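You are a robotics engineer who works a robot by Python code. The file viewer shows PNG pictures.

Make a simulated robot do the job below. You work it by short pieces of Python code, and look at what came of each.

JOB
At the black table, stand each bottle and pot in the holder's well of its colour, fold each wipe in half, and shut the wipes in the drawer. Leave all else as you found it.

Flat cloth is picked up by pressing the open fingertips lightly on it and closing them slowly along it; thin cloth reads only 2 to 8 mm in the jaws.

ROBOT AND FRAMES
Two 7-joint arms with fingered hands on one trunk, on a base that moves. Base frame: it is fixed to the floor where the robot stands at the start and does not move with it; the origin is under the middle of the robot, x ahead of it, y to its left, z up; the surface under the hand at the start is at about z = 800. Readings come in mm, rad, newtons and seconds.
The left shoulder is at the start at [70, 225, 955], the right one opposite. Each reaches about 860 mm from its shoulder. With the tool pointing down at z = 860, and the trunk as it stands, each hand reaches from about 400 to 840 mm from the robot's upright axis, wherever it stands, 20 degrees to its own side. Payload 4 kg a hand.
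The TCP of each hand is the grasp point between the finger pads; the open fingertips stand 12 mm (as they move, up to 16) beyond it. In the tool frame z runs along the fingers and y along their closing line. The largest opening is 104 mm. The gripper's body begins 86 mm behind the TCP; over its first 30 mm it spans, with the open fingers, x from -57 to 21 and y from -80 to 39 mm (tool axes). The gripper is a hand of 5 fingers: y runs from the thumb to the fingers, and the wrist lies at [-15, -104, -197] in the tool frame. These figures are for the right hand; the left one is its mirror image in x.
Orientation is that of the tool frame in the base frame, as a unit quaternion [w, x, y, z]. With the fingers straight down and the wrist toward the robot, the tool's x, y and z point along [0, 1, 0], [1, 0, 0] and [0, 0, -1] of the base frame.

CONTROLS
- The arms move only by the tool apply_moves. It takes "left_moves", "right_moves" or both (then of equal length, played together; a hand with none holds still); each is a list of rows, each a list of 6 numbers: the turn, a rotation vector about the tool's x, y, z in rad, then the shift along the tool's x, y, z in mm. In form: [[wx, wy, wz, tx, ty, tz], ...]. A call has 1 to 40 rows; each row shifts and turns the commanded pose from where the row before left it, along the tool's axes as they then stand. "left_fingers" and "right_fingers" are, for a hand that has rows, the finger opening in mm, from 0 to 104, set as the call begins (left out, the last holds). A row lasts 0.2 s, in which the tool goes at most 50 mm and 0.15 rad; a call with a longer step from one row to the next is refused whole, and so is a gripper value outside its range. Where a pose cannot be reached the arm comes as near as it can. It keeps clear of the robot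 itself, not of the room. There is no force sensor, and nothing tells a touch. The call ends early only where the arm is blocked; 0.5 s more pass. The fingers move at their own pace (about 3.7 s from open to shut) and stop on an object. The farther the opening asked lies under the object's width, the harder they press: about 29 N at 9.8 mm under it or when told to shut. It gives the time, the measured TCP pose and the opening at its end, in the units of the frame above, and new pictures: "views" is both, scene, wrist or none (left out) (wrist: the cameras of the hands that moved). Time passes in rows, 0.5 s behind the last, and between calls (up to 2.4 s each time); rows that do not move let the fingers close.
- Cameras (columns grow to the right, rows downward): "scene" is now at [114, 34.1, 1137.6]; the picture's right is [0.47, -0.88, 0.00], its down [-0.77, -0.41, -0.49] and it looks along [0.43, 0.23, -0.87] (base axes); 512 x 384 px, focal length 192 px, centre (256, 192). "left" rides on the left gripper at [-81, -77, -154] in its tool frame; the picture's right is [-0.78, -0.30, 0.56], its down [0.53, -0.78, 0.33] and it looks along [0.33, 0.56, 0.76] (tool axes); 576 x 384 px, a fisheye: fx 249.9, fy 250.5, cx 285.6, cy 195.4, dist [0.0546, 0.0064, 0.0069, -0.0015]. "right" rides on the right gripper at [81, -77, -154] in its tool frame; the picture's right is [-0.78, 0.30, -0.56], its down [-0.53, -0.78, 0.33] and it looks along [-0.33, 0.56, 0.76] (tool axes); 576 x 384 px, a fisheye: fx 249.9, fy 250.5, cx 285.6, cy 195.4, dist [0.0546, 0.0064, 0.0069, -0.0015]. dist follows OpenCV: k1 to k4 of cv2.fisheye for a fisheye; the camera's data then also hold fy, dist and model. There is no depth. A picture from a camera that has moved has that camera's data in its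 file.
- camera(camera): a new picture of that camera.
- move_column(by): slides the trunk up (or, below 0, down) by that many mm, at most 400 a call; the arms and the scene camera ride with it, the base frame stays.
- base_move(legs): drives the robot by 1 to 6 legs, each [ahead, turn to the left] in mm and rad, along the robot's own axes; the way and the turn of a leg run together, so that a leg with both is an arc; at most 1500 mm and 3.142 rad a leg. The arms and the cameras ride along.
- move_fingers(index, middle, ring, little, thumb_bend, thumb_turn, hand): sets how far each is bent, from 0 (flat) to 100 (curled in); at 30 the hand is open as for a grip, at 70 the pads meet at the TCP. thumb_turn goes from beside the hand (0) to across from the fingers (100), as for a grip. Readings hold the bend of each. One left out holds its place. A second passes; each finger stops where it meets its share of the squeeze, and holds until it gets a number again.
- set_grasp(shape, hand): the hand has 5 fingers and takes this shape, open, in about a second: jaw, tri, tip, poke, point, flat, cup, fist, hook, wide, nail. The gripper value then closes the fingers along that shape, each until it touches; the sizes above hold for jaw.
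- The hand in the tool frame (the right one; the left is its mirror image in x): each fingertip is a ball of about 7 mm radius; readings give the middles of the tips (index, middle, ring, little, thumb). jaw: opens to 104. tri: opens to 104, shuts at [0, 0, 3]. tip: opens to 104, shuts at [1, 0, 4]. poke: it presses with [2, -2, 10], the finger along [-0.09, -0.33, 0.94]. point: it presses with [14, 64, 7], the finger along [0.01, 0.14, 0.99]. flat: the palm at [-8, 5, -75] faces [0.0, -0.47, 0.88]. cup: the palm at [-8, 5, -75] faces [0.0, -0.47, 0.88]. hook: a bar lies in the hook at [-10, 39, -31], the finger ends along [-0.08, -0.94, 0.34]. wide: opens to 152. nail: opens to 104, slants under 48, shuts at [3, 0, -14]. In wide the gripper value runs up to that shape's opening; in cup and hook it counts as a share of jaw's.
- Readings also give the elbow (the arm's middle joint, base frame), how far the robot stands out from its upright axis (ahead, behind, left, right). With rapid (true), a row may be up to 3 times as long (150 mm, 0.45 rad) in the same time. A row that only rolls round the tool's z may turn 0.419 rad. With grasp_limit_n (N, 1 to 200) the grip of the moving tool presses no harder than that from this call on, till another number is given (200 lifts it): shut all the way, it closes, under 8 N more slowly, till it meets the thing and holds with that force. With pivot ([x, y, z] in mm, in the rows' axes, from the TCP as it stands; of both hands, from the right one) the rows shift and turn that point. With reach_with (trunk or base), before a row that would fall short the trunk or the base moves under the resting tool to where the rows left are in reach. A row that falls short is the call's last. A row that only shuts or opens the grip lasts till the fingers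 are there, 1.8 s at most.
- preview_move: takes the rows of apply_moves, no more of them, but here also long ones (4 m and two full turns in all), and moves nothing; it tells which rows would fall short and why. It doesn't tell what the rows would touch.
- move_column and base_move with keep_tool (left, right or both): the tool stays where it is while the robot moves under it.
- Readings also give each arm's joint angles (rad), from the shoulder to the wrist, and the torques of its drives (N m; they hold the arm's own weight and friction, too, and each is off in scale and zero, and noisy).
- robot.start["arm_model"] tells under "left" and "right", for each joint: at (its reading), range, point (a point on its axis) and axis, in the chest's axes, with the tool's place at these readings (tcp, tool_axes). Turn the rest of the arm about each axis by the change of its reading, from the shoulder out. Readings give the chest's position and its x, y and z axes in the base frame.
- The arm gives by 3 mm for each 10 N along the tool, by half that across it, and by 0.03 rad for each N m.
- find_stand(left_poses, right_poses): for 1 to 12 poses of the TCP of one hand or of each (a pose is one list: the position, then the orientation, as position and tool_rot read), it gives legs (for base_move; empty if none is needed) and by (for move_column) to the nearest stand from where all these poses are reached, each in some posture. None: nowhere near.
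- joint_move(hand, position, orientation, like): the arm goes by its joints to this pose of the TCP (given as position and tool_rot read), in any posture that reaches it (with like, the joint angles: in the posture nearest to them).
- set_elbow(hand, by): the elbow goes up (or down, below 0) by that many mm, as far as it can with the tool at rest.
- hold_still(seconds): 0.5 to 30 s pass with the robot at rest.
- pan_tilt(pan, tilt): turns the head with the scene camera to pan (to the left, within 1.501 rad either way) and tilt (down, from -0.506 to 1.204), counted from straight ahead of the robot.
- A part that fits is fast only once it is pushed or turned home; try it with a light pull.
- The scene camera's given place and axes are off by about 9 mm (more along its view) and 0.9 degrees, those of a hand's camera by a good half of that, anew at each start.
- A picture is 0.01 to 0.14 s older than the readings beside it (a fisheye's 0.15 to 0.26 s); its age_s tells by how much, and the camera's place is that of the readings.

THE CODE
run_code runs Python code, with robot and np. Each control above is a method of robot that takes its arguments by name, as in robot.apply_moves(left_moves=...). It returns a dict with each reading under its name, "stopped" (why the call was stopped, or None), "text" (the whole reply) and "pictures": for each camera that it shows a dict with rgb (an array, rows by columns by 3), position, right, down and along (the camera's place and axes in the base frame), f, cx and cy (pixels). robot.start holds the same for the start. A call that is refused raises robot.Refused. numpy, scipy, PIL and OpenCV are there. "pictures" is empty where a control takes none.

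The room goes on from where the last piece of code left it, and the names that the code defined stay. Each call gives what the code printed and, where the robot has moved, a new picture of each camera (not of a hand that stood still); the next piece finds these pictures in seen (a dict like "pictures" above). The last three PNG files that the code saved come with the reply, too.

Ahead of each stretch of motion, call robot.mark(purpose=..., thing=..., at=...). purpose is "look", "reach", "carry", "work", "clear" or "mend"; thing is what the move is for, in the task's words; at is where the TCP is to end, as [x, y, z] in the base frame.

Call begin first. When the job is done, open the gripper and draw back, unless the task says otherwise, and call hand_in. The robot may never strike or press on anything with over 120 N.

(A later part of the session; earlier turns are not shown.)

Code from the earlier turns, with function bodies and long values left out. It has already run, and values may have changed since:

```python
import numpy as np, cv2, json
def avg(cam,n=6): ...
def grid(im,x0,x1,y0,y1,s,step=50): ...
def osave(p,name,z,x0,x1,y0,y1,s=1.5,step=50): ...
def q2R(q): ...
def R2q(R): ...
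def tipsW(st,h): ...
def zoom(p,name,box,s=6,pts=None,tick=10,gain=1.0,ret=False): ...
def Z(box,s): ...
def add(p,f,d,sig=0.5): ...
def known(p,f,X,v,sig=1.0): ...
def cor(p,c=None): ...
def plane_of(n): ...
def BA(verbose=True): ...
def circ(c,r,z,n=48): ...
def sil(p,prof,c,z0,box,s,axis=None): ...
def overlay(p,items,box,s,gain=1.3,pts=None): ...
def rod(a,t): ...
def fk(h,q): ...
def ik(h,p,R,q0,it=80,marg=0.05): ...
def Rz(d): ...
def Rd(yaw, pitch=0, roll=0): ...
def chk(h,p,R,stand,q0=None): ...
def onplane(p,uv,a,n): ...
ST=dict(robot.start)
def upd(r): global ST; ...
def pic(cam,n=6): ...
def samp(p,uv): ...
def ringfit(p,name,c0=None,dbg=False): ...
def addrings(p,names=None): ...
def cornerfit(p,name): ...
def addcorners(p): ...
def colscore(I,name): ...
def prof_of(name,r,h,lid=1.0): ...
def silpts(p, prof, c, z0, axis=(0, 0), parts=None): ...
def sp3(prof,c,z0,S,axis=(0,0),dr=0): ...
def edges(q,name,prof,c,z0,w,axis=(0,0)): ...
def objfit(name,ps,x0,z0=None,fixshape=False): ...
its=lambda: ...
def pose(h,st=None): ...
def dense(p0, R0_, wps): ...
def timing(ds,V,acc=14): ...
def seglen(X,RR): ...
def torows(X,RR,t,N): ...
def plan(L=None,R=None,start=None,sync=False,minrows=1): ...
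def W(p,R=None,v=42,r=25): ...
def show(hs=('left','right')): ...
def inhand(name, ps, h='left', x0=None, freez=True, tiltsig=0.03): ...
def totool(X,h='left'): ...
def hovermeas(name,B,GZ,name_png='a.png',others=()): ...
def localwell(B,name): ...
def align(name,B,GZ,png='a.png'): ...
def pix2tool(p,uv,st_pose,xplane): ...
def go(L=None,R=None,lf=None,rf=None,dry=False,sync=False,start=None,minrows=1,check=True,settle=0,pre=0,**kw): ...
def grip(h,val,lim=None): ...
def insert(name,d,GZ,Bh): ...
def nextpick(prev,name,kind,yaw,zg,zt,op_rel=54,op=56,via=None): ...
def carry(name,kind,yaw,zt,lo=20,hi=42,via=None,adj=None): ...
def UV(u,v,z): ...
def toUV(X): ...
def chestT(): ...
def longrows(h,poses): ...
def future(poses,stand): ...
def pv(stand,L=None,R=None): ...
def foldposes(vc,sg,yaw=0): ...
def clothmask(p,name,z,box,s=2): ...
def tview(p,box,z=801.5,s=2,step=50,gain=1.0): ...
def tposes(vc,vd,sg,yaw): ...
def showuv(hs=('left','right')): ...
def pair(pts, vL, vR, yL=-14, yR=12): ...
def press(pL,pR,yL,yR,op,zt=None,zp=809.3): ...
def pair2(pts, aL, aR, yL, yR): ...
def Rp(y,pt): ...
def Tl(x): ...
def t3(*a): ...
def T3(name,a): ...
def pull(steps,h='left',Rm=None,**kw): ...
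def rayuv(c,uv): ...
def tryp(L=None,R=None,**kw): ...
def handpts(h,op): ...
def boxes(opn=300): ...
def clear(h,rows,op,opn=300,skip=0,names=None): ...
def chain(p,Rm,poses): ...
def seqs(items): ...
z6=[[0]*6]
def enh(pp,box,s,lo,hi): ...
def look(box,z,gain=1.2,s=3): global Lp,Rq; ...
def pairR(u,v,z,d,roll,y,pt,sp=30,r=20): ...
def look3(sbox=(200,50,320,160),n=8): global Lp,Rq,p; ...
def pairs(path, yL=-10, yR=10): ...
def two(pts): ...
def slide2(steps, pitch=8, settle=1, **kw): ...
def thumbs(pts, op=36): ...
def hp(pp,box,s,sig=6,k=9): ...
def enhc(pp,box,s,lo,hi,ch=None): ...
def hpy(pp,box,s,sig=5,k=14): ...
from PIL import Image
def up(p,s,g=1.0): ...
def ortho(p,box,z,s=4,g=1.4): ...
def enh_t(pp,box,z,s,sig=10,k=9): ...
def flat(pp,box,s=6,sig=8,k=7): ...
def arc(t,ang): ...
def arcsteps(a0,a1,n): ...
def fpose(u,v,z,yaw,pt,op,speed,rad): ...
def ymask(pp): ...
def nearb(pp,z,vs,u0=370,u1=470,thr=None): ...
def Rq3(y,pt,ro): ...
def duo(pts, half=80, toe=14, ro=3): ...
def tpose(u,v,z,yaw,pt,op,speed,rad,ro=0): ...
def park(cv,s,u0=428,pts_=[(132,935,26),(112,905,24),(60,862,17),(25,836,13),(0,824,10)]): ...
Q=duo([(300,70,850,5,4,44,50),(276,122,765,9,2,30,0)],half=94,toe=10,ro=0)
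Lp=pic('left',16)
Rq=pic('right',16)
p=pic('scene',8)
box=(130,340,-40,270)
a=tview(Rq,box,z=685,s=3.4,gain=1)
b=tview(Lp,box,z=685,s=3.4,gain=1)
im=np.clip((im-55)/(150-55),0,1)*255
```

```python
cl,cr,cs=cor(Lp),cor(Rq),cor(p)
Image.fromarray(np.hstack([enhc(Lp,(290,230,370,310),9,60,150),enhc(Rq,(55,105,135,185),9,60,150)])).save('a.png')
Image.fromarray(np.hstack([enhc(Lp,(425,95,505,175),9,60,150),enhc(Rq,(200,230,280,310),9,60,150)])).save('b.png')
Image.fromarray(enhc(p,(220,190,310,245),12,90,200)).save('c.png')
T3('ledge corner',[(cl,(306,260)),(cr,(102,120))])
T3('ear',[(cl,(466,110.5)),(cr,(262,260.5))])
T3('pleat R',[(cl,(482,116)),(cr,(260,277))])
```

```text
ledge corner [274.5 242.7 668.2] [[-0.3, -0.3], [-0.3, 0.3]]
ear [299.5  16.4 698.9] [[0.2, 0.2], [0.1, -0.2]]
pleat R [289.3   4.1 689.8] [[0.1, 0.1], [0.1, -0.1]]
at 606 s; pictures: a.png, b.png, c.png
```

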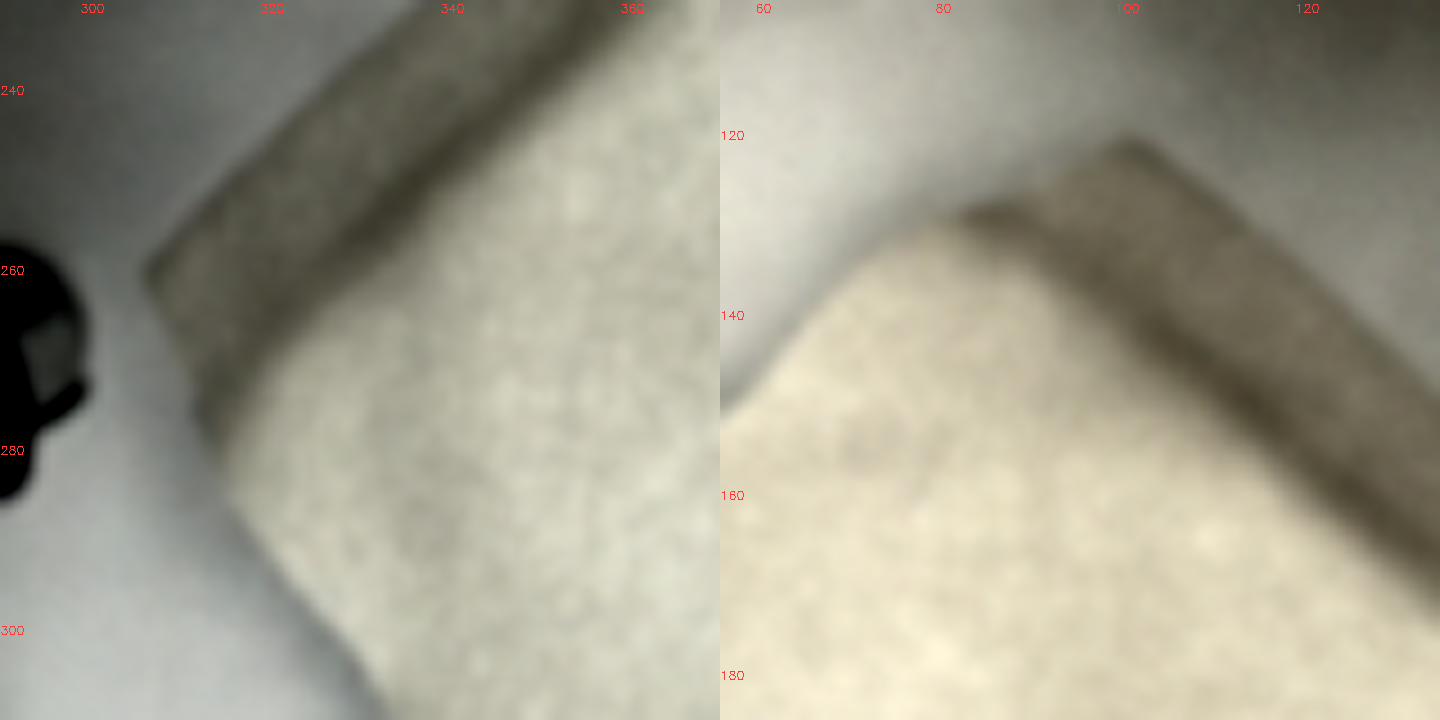

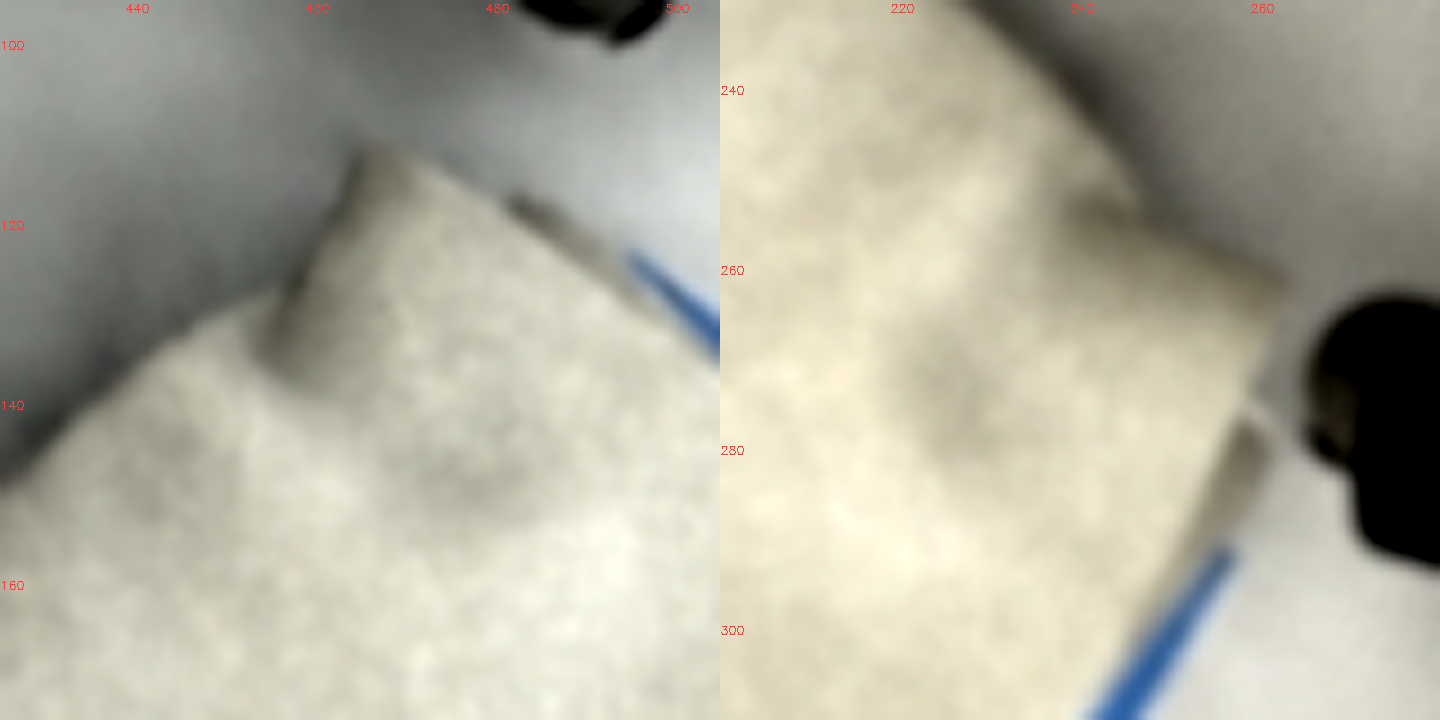

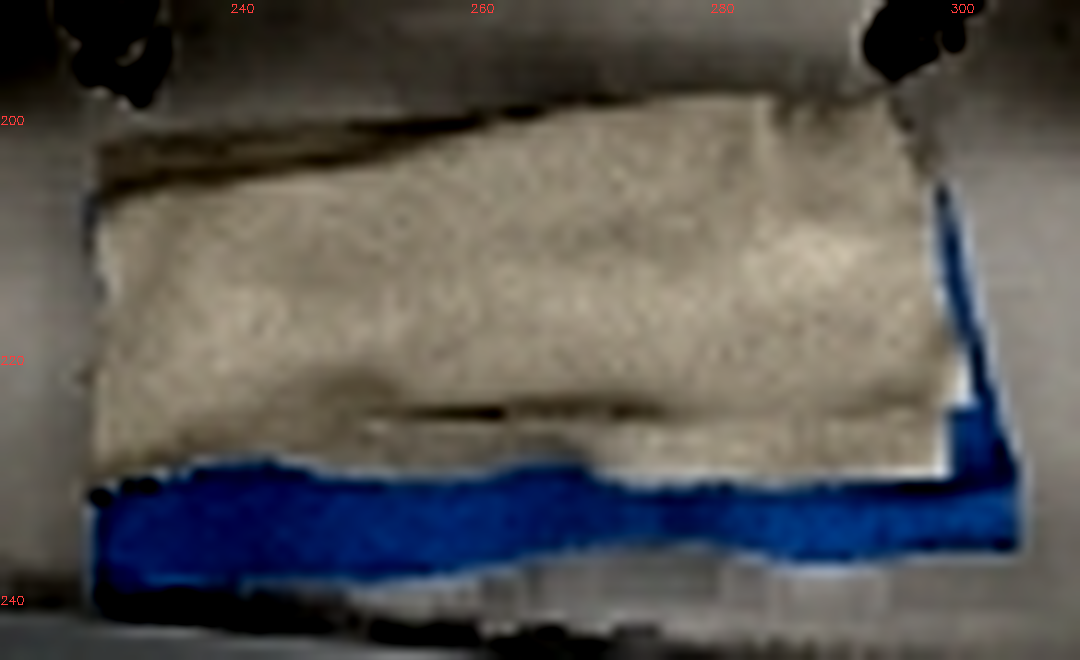

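```python
op=32
L=[tpose(222,217,715,0,-2,op,18,8),tpose(222,217,687,0,-2.5,op,7,0)]
R=[tpose(272,23,715,19,-1,op,18,8),tpose(272,23,687.5,19,-1.5,op,7,0)]
print(toUV(L[-1]['p']),toUV(R[-1]['p']),tryp(L,R,sync=True))
r=go(L,R,sync=True,settle=1)
showuv()
for h in ['left','right']: print(h,[np.round(toUV(t),1).tolist() for t in tipsW(ST,h)[[0,1,4]]])
Lp=pic('left',8); Rq=pic('right',8)
Image.fromarray(np.hstack([enhc(Lp,(220,20,540,340),3,40,160),enhc(Rq,(36,20,356,340),3,40,160)])).save('lr2.png')
```

```text
[246.1 217.  689. ] [294.8  30.8 689.9] (8, 'every row is in reach')
left [215.4 247.1 689. ] yaw/pitch/roll [ 7.7 -2.7  0.2] open 30.8 elbow [9.0, 535.0, 936.0] q [1.09, 0.74, -1.59, 2.1, 0.48, -1.38, 1.49]
right [287.8  69.4 689.8] yaw/pitch/roll [26.7 -1.   0.3] open 30.8 elbow [155.0, -287.0, 967.0] q [1.26, 0.62, -1.73, 1.9, -2.53, 1.05, -1.91]
t 607.6 base [-229.5, 71.3, 0.132] chest z 1055.0
left uv [245.8 216.9 689. ] ypr [ 0.2 -2.7  0.2] open 30.8 tips z [683.2 683.7 687.8 700.5 687.3] tq [12.88, 1.55, 6.52, 2.73, -0.71, 0.11, 0.08]
right uv [294.4  31.2 689.8] ypr [19.2 -1.   0.3] open 30.8 tips z [686.5 685.1 688.4 701.8 687.6] tq [15.32, 0.92, 6.22, 2.75, -0.7, -0.25, 0.17]
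left [[268.1, 211.2, 683.2], [268.4, 228.0, 683.7], [222.7, 216.8, 687.3]]
right [[313.0, 44.7, 686.5], [318.7, 27.8, 685.1], [272.7, 23.9, 687.6]]
at 608 s; pictures: scene, right, left, lr2.png
```

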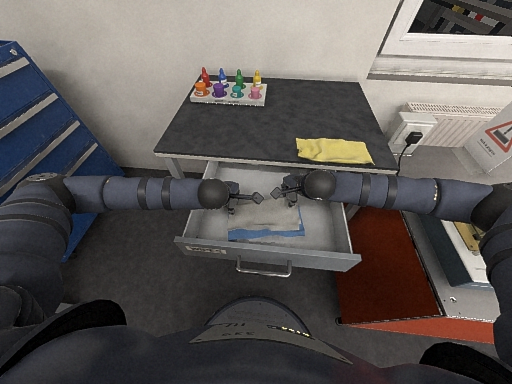

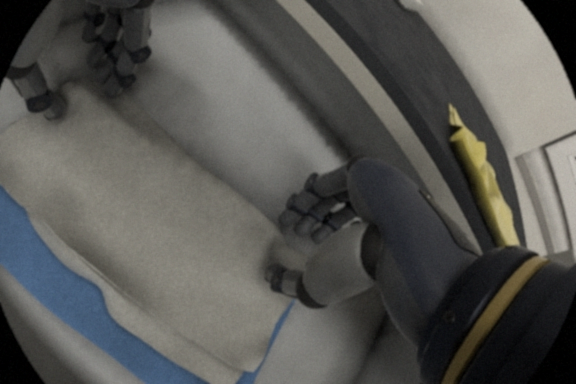

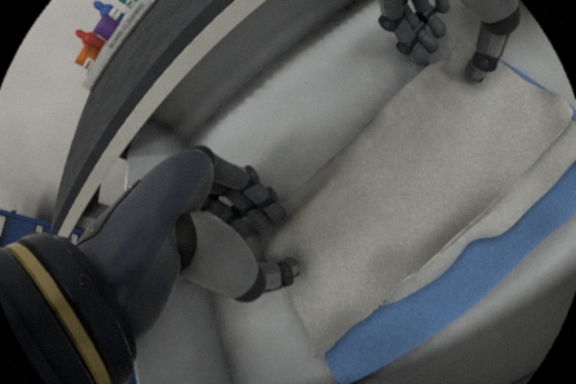

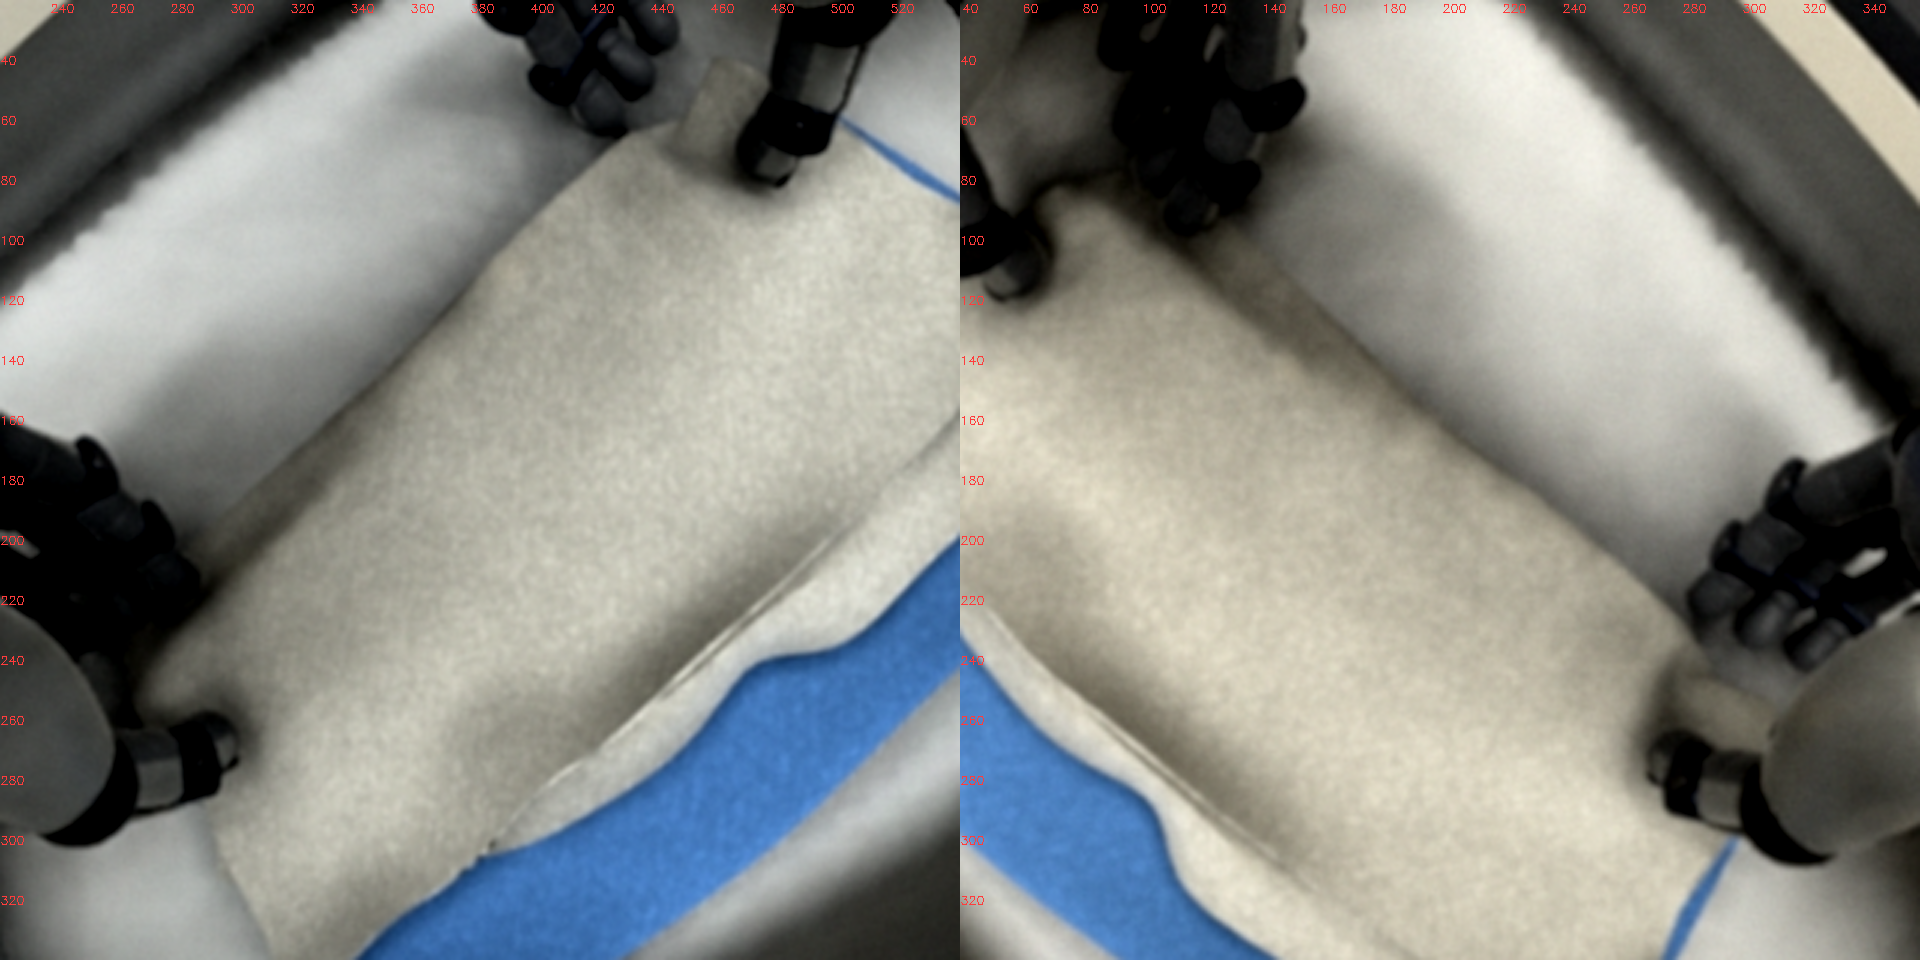

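```python
rl=[[0,0,0,0,-2.2,0.6]]*2+[[0,0,0,0,-2.2,0]]*4+z6*4
rr=[[0,0,0,0,-2.2,0.5]]*2+[[0,0,0,0,-2.2,0]]*4+z6*4
r=robot.apply_moves(left_moves=rl,right_moves=rr,left_fingers=0,right_fingers=0,grasp_limit_n=20); upd(r)
showuv(); print(ST['left_fingertips'], ST['right_fingertips'])
Lp=pic('left',8); Rq=pic('right',8)
Image.fromarray(np.hstack([enhc(Lp,(220,20,540,340),3,20,160),enhc(Rq,(36,20,356,340),3,20,160)])).save('lr2.png')
```

```text
left uv [232.6 216.9 688.6] ypr [ 0.2 -2.7  0.2] open 0.0 tips z [684.3 684.8 688.8 702.2 686.2] tq [12.77, 1.49, 6.3, 2.73, -0.79, 0.04, 0.01]
right uv [282.   27.  689.2] ypr [19.2 -1.5  0.4] open 0.0 tips z [685.5 684.9 688.7 701.5 686.1] tq [14.19, 0.34, 5.8, 1.91, -0.65, -0.33, 0.2]
[[-6.6, 4.3, 4.1], [12.4, -0.2, 3.9], [27.1, -0.7, -0.1], [43.5, 2.0, -13.6], [1.8, -1.0, 2.5]] [[6.5, 0.3, 3.7], [-12.9, -1.9, 4.3], [-28.3, -0.7, 0.3], [-42.3, 2.3, -12.7], [-3.0, -0.5, 3.1]]
at 611 s; pictures: scene, right, left, lr2.png
```

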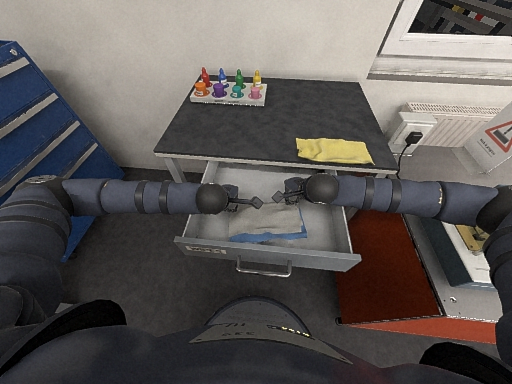

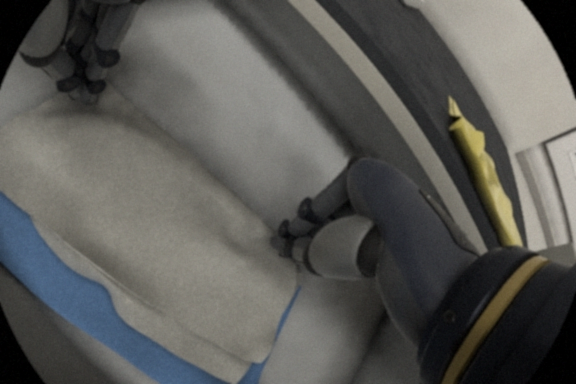

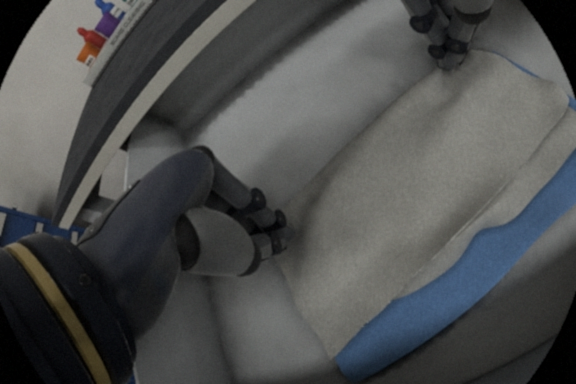

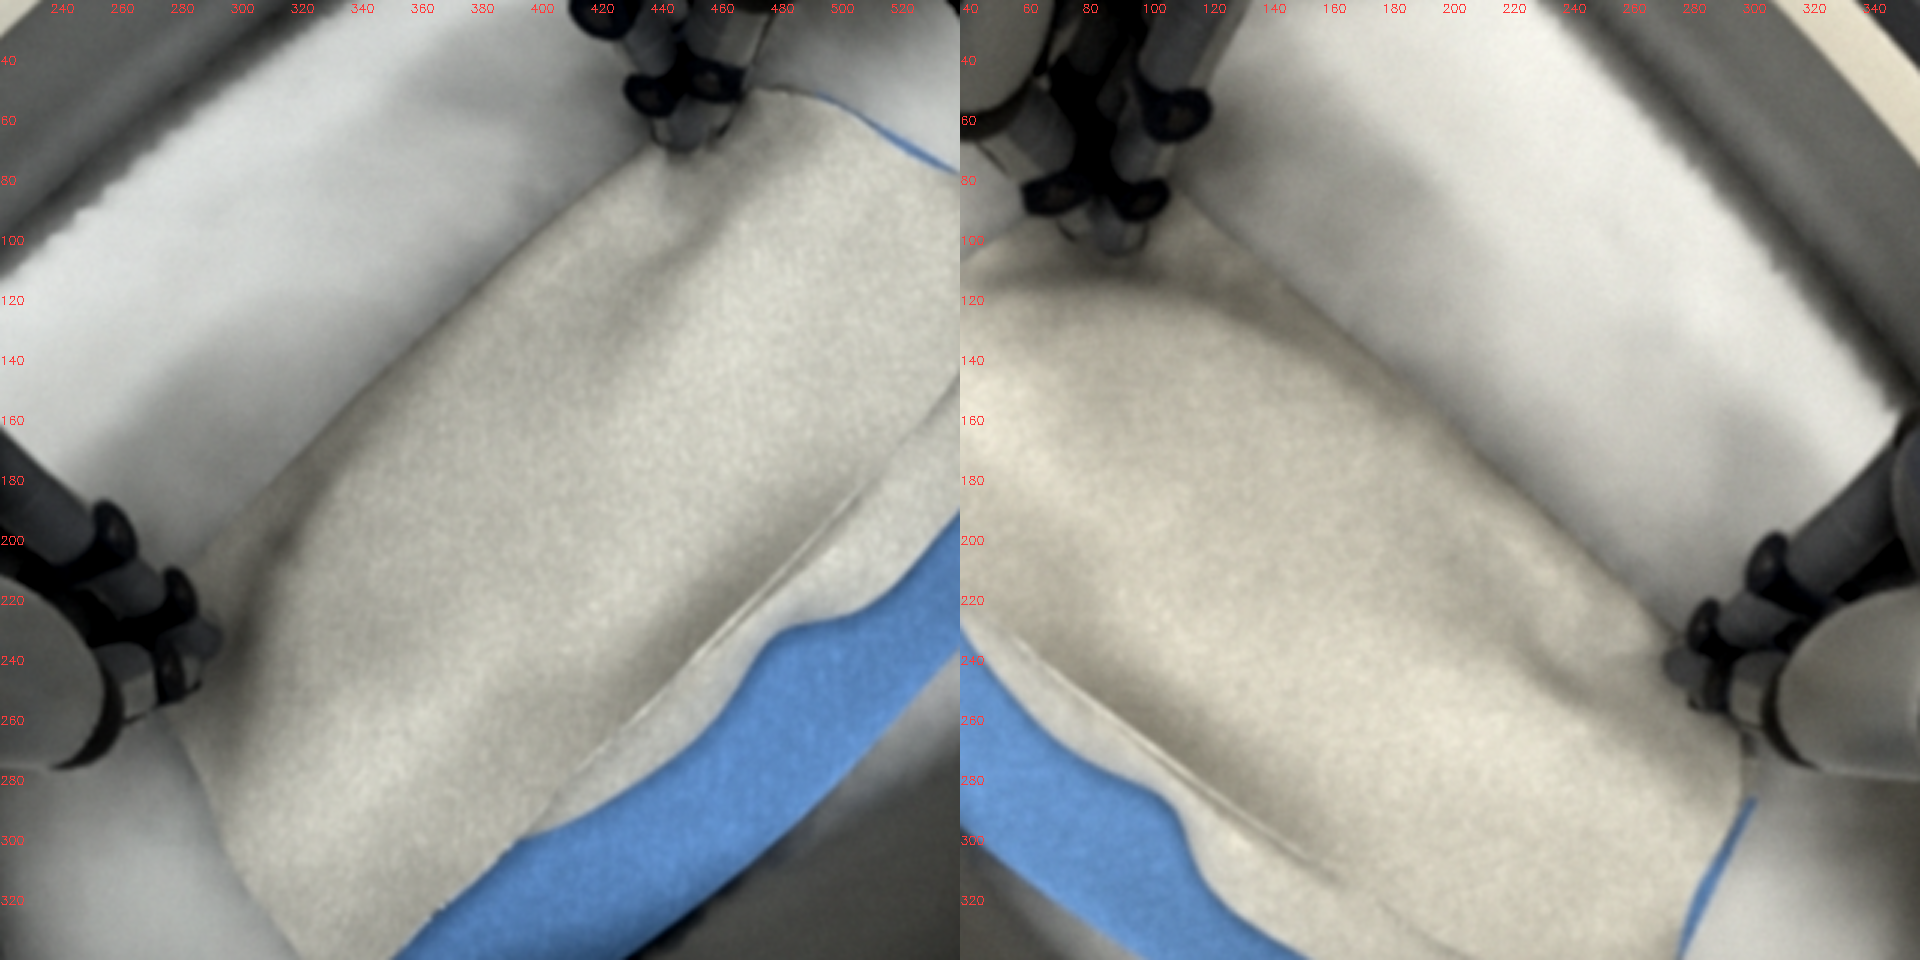

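```python
robot.mark(purpose="mend",thing="white wipe",at=list(map(float,UV(290,30,722))))
L=[W(UV(233,217,705),Rp(0,-1),v=8,r=5),W(UV(242,216,724),Rp(0,0),v=6,r=0)]
R=[W(UV(283,27,705),Rp(19,-1),v=8,r=5),W(UV(290,29,724),Rp(19,0),v=6,r=0)]
r=go(L,R,sync=True,settle=1,lf=34,rf=34)
showuv()
def wlook(box=(130,340,-40,270),z=682,lo=50,hi=155,n=12):
    global Lp,Rq,p
    Lp=pic('left',n); Rq=pic('right',n); p=pic('scene',8)
    a=tview(Rq,box,z=z,s=3.4,gain=1); b=tview(Lp,box,z=z,s=3.4,gain=1)
    im=np.vstack([a,b]).astype(float); im=np.clip((im-lo)/(hi-lo),0,1)*255
    Image.fromarray(im.astype(np.uint8)).save('t2.png')
    Image.fromarray(np.hstack([enhc(Lp,(220,20,540,360),3,lo-25,hi+5),enhc(Rq,(36,20,356,360),3,lo-25,hi+5)])).save('lr2.png')
wlook()
```

```text
left [211.7 246.1 724. ] yaw/pitch/roll [ 7.7  0.2 -0. ] open 34.4 elbow [10.0, 541.0, 949.0] q [1.14, 0.77, -1.58, 2.2, 0.49, -1.45, 1.51]
right [284.1  66.1 723.6] yaw/pitch/roll [26.7 -0.1  0.1] open 32.2 elbow [156.0, -295.0, 986.0] q [1.33, 0.65, -1.72, 1.98, -2.49, 1.1, -1.9]
t 613.0 base [-229.5, 71.3, 0.132] chest z 1054.3
left uv [242.  216.4 724. ] ypr [ 0.2  0.2 -0. ] open 34.4 tips z [719.9 719.7 723.8 737.  720.8] tq [13.24, 1.16, 6.72, 2.33, -0.82, 0.16, -0.05]
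right uv [290.3  28.5 723.6] ypr [19.2 -0.1  0.1] open 32.2 tips z [719.5 719.6 723.6 735.4 720.2] tq [15.06, 0.1, 6.07, 2.07, -0.61, -0.28, 0.14]
at 613 s; pictures: scene, right, left, t2.png, lr2.png
```

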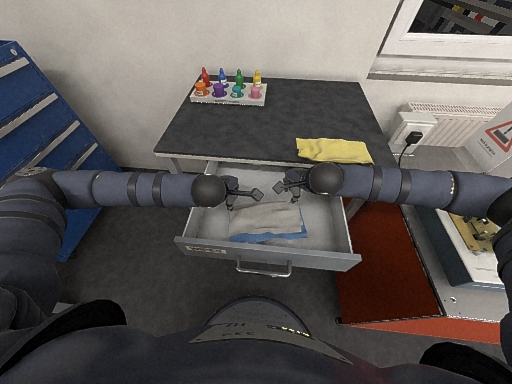

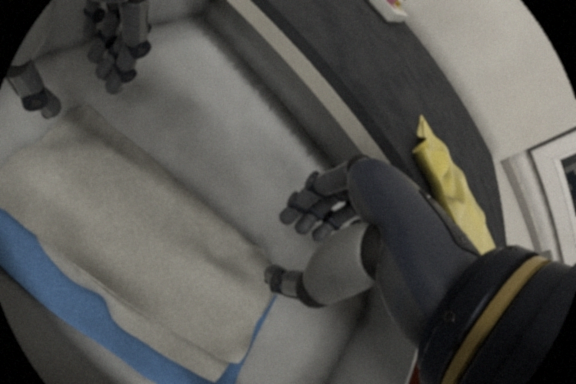

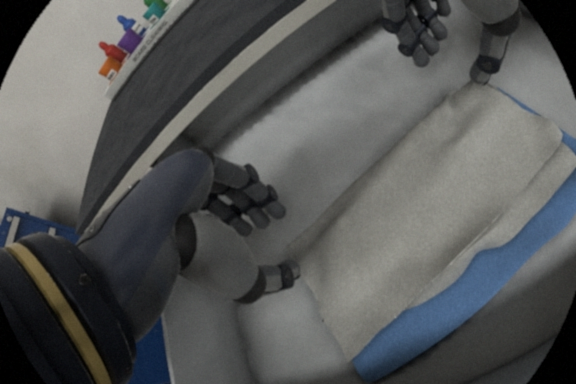

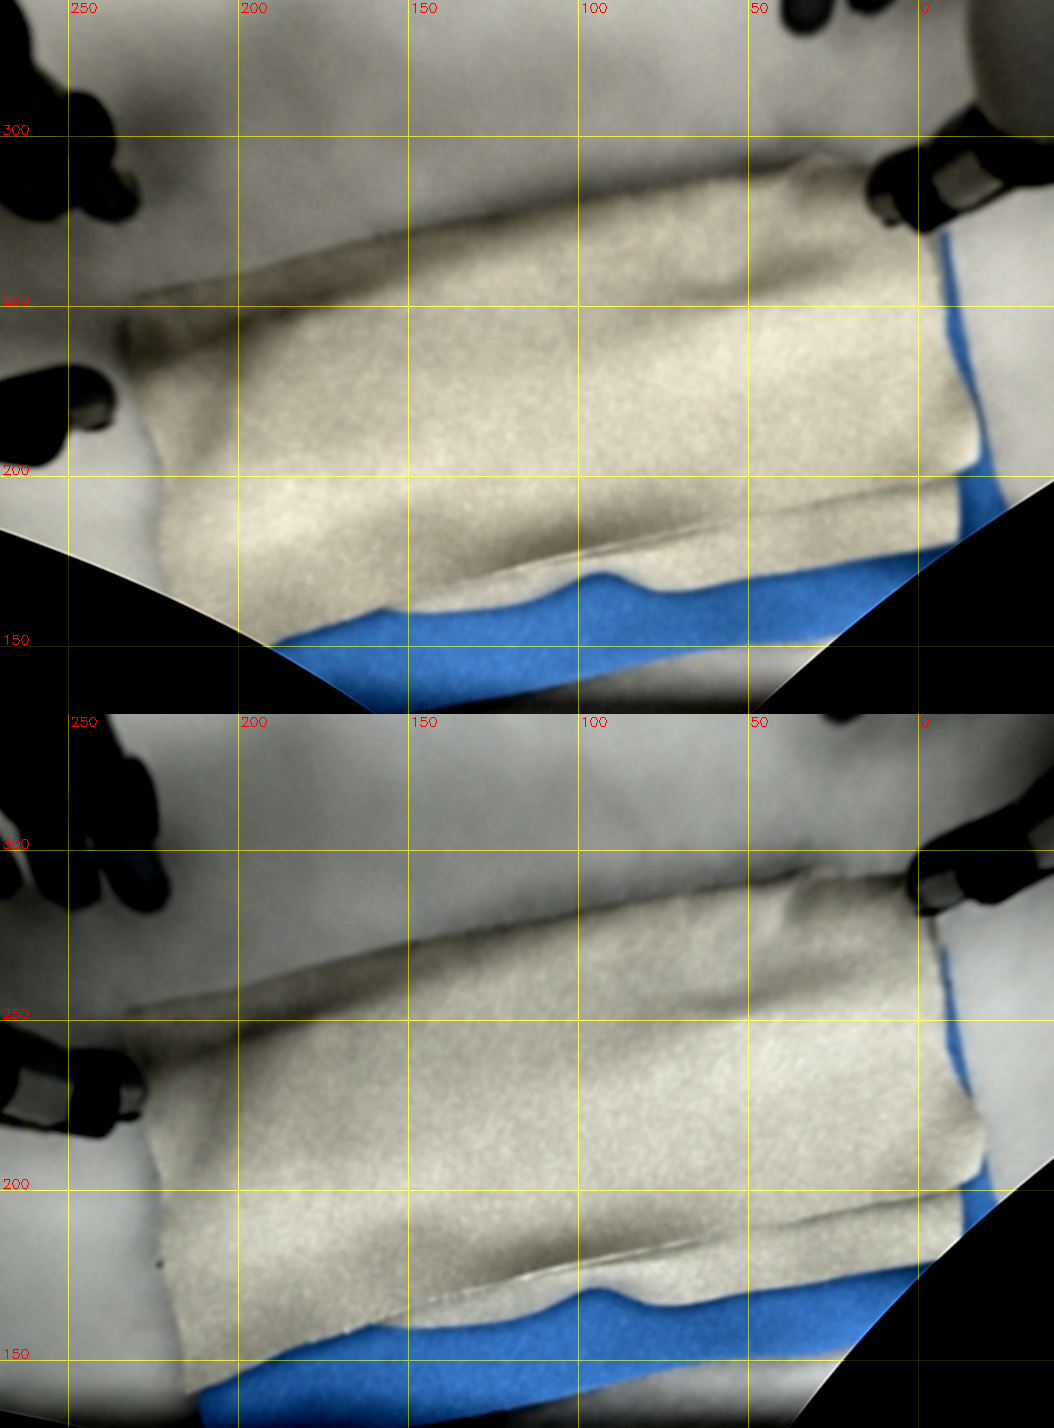

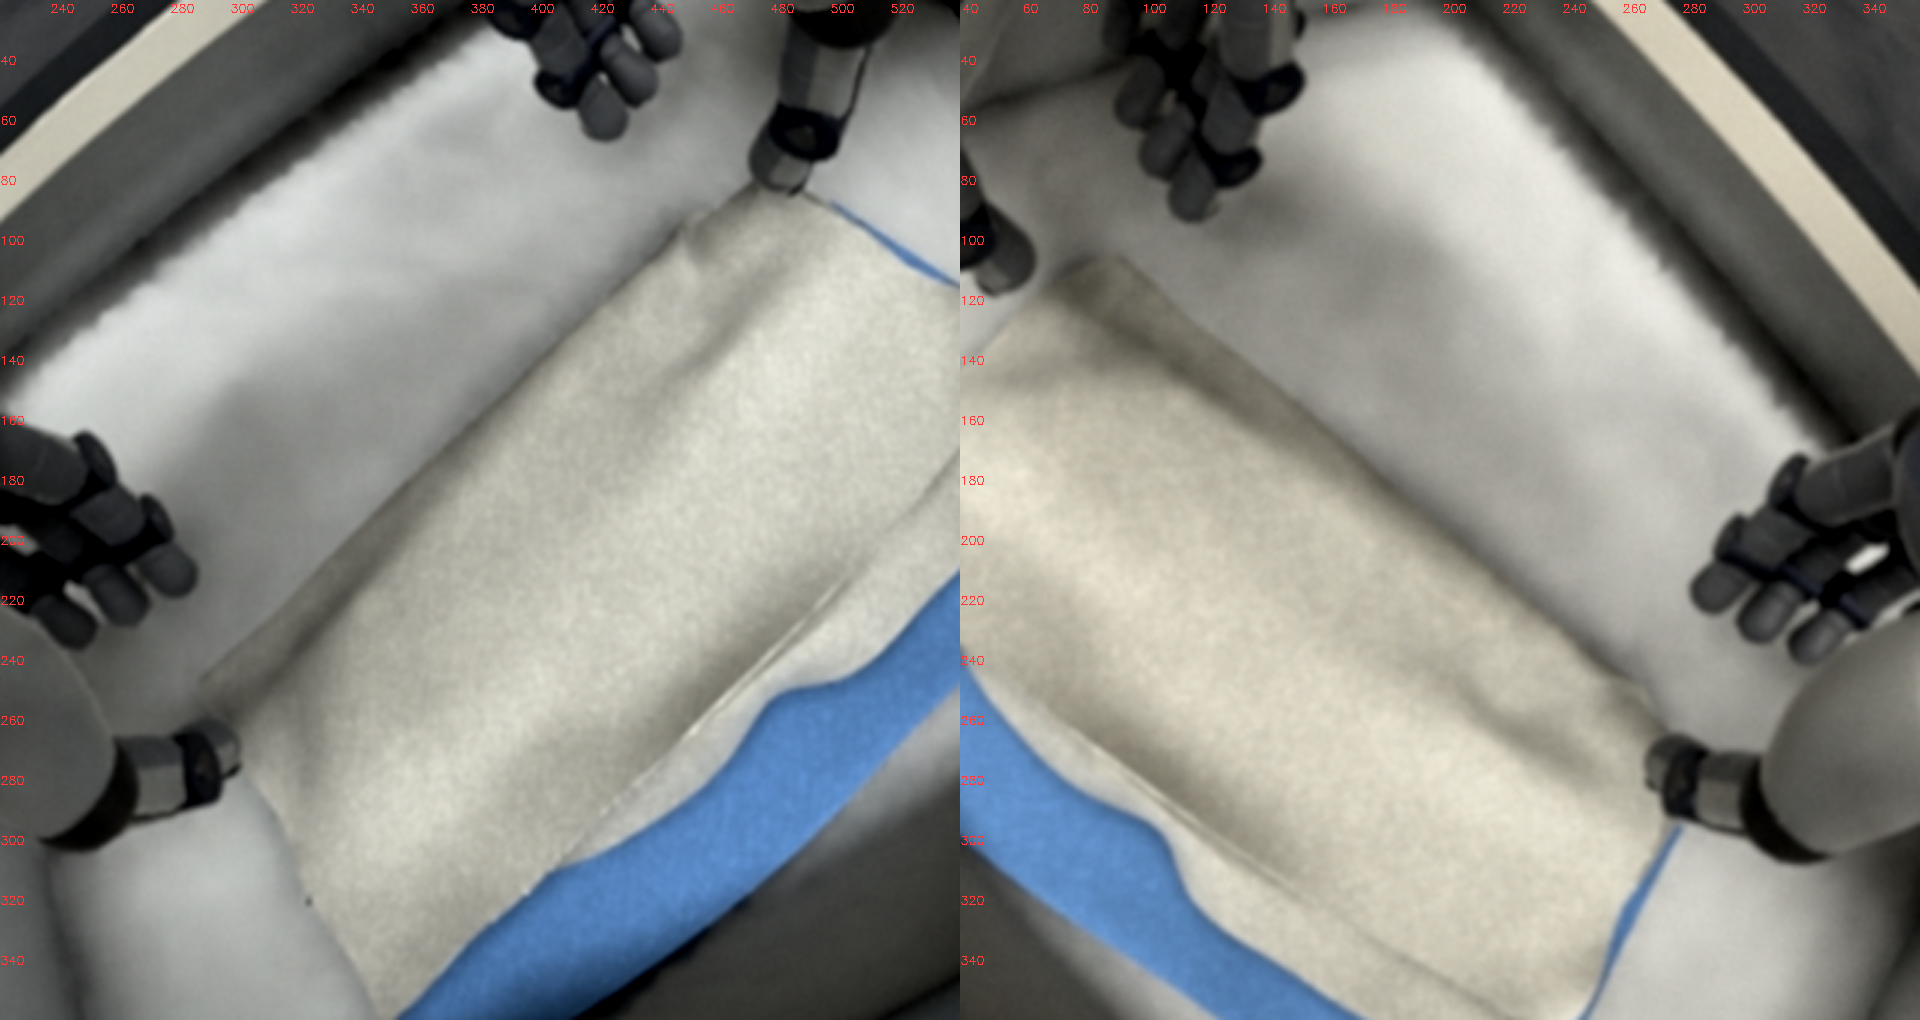

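```python
op=33
L=[tpose(221,214,708,2,-1.5,op,14,6),tpose(221,214,681,2,-1.5,op,6,0)]
R=[tpose(265,17,708,19,-1.5,op,14,6),tpose(265,17,681,19,-1.5,op,6,0)]
print(toUV(L[-1]['p']),toUV(R[-1]['p']),tryp(L,R,sync=True))
robot.mark(purpose="mend",thing="white wipe",at=list(map(float,R[-1]['p'])))
r=go(L,R,sync=True,settle=1)
showuv()
for h in ['left','right']: print(h,[np.round(toUV(t),1).tolist() for t in tipsW(ST,h)[[0,1,4]]])
Lp=pic('left',8); Rq=pic('right',8)
Image.fromarray(np.hstack([enhc(Lp,(220,20,540,340),3,15,150),enhc(Rq,(36,20,356,340),3,15,150)])).save('lr2.png')
```

```text
[245.6 214.9 683.4] [288.2  25.  683.4] (7, 'every row is in reach')
left [215.1 244.4 685.5] yaw/pitch/roll [ 9.4 -1.6 -0.2] open 34.7 elbow [10.0, 532.0, 930.0] q [1.07, 0.73, -1.59, 2.1, 0.44, -1.4, 1.53]
right [282.7  63.  686.1] yaw/pitch/roll [26.1 -1.   0.3] open 32.8 elbow [153.0, -292.0, 967.0] q [1.26, 0.64, -1.75, 1.92, -2.55, 1.05, -1.88]
t 614.9 base [-229.5, 71.3, 0.132] chest z 1054.5
left uv [245.2 214.2 685.5] ypr [ 1.9 -1.6 -0.2] open 34.7 tips z [680.6 680.4 684.4 697.5 682.6] tq [11.81, 1.51, 5.36, 2.06, -0.46, 0.06, 0.01]
right uv [288.5  25.6 686.1] ypr [18.6 -1.   0.3] open 32.8 tips z [681.6 681.6 685.6 697.3 683.1] tq [13.47, 0.2, 4.32, 1.53, -0.26, -0.03, 0.06]
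left [[268.9, 209.0, 680.6], [268.1, 226.6, 680.4], [221.3, 213.7, 682.6]]
right [[309.7, 38.9, 681.6], [314.9, 23.3, 681.6], [266.2, 17.9, 683.1]]
at 615 s; pictures: scene, right, left, lr2.png
```

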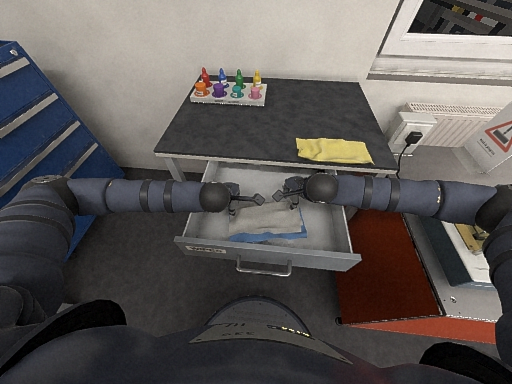

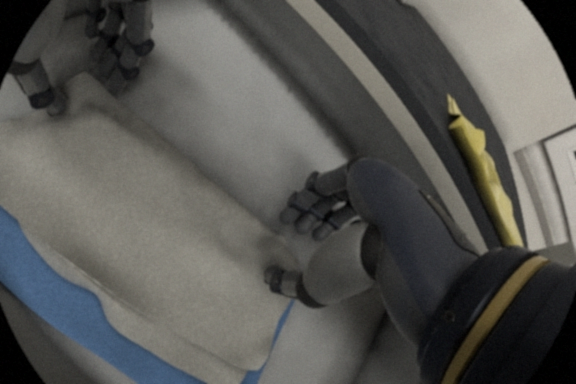

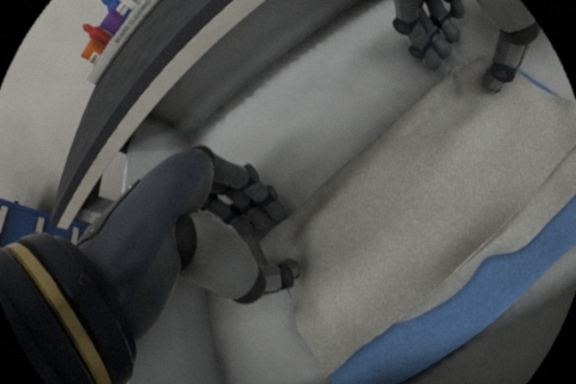

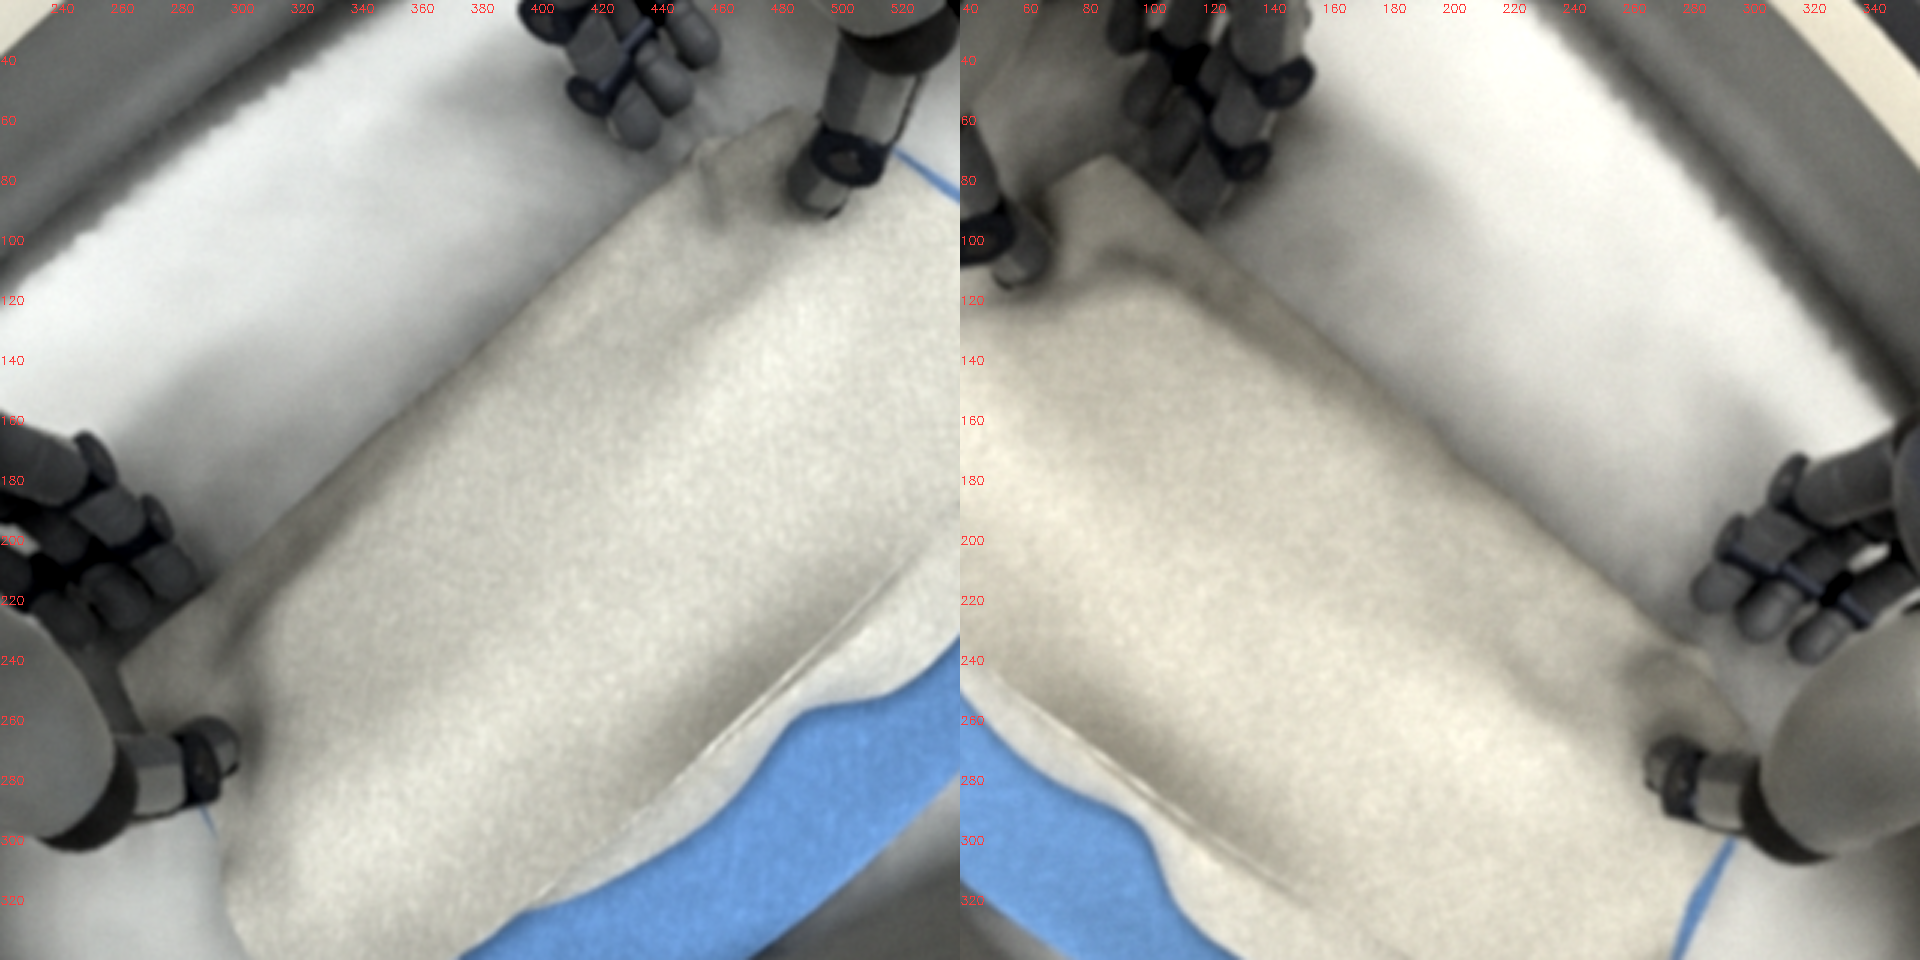

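```python
rl=[[-0.01,0,0,0,-2.7,0.4]]+[[0,0,0,0,-2.7,0]]*5+z6*4
r=robot.apply_moves(left_moves=rl,right_moves=rl,left_fingers=0,right_fingers=0,grasp_limit_n=20); upd(r)
showuv(); print(ST['left_fingertips'], ST['right_fingertips'])
Lp=pic('left',8); Rq=pic('right',8)
Image.fromarray(np.hstack([enhc(Lp,(220,20,540,340),3,15,150),enhc(Rq,(36,20,356,340),3,15,150)])).save('lr2.png')
```

```text
left uv [229.2 212.4 685.7] ypr [ 1.8 -0.7 -0.1] open 0.0 tips z [681.1 682.7 684.2 698.3 684.6] tq [9.98, 2.19, 4.2, 1.94, -0.29, -0.33, -0.07]
right uv [272.8  20.9 686.7] ypr [18.6 -0.3  0.7] open 0.0 tips z [682.3 682.6 685.2 698.7 684.8] tq [11.12, 0.35, 3.41, 1.8, -0.03, -0.13, 0.12]
[[-5.1, 0.7, 4.6], [11.1, 8.5, 2.9], [28.4, 2.4, 1.4], [42.9, 2.4, -12.7], [4.3, 1.9, 1.1]] [[6.8, 4.4, 4.5], [-9.8, 4.2, 3.9], [-27.0, -0.4, 1.2], [-42.5, 1.6, -12.6], [0.3, -7.5, 1.9]]
at 617 s; pictures: scene, right, left, lr2.png
```

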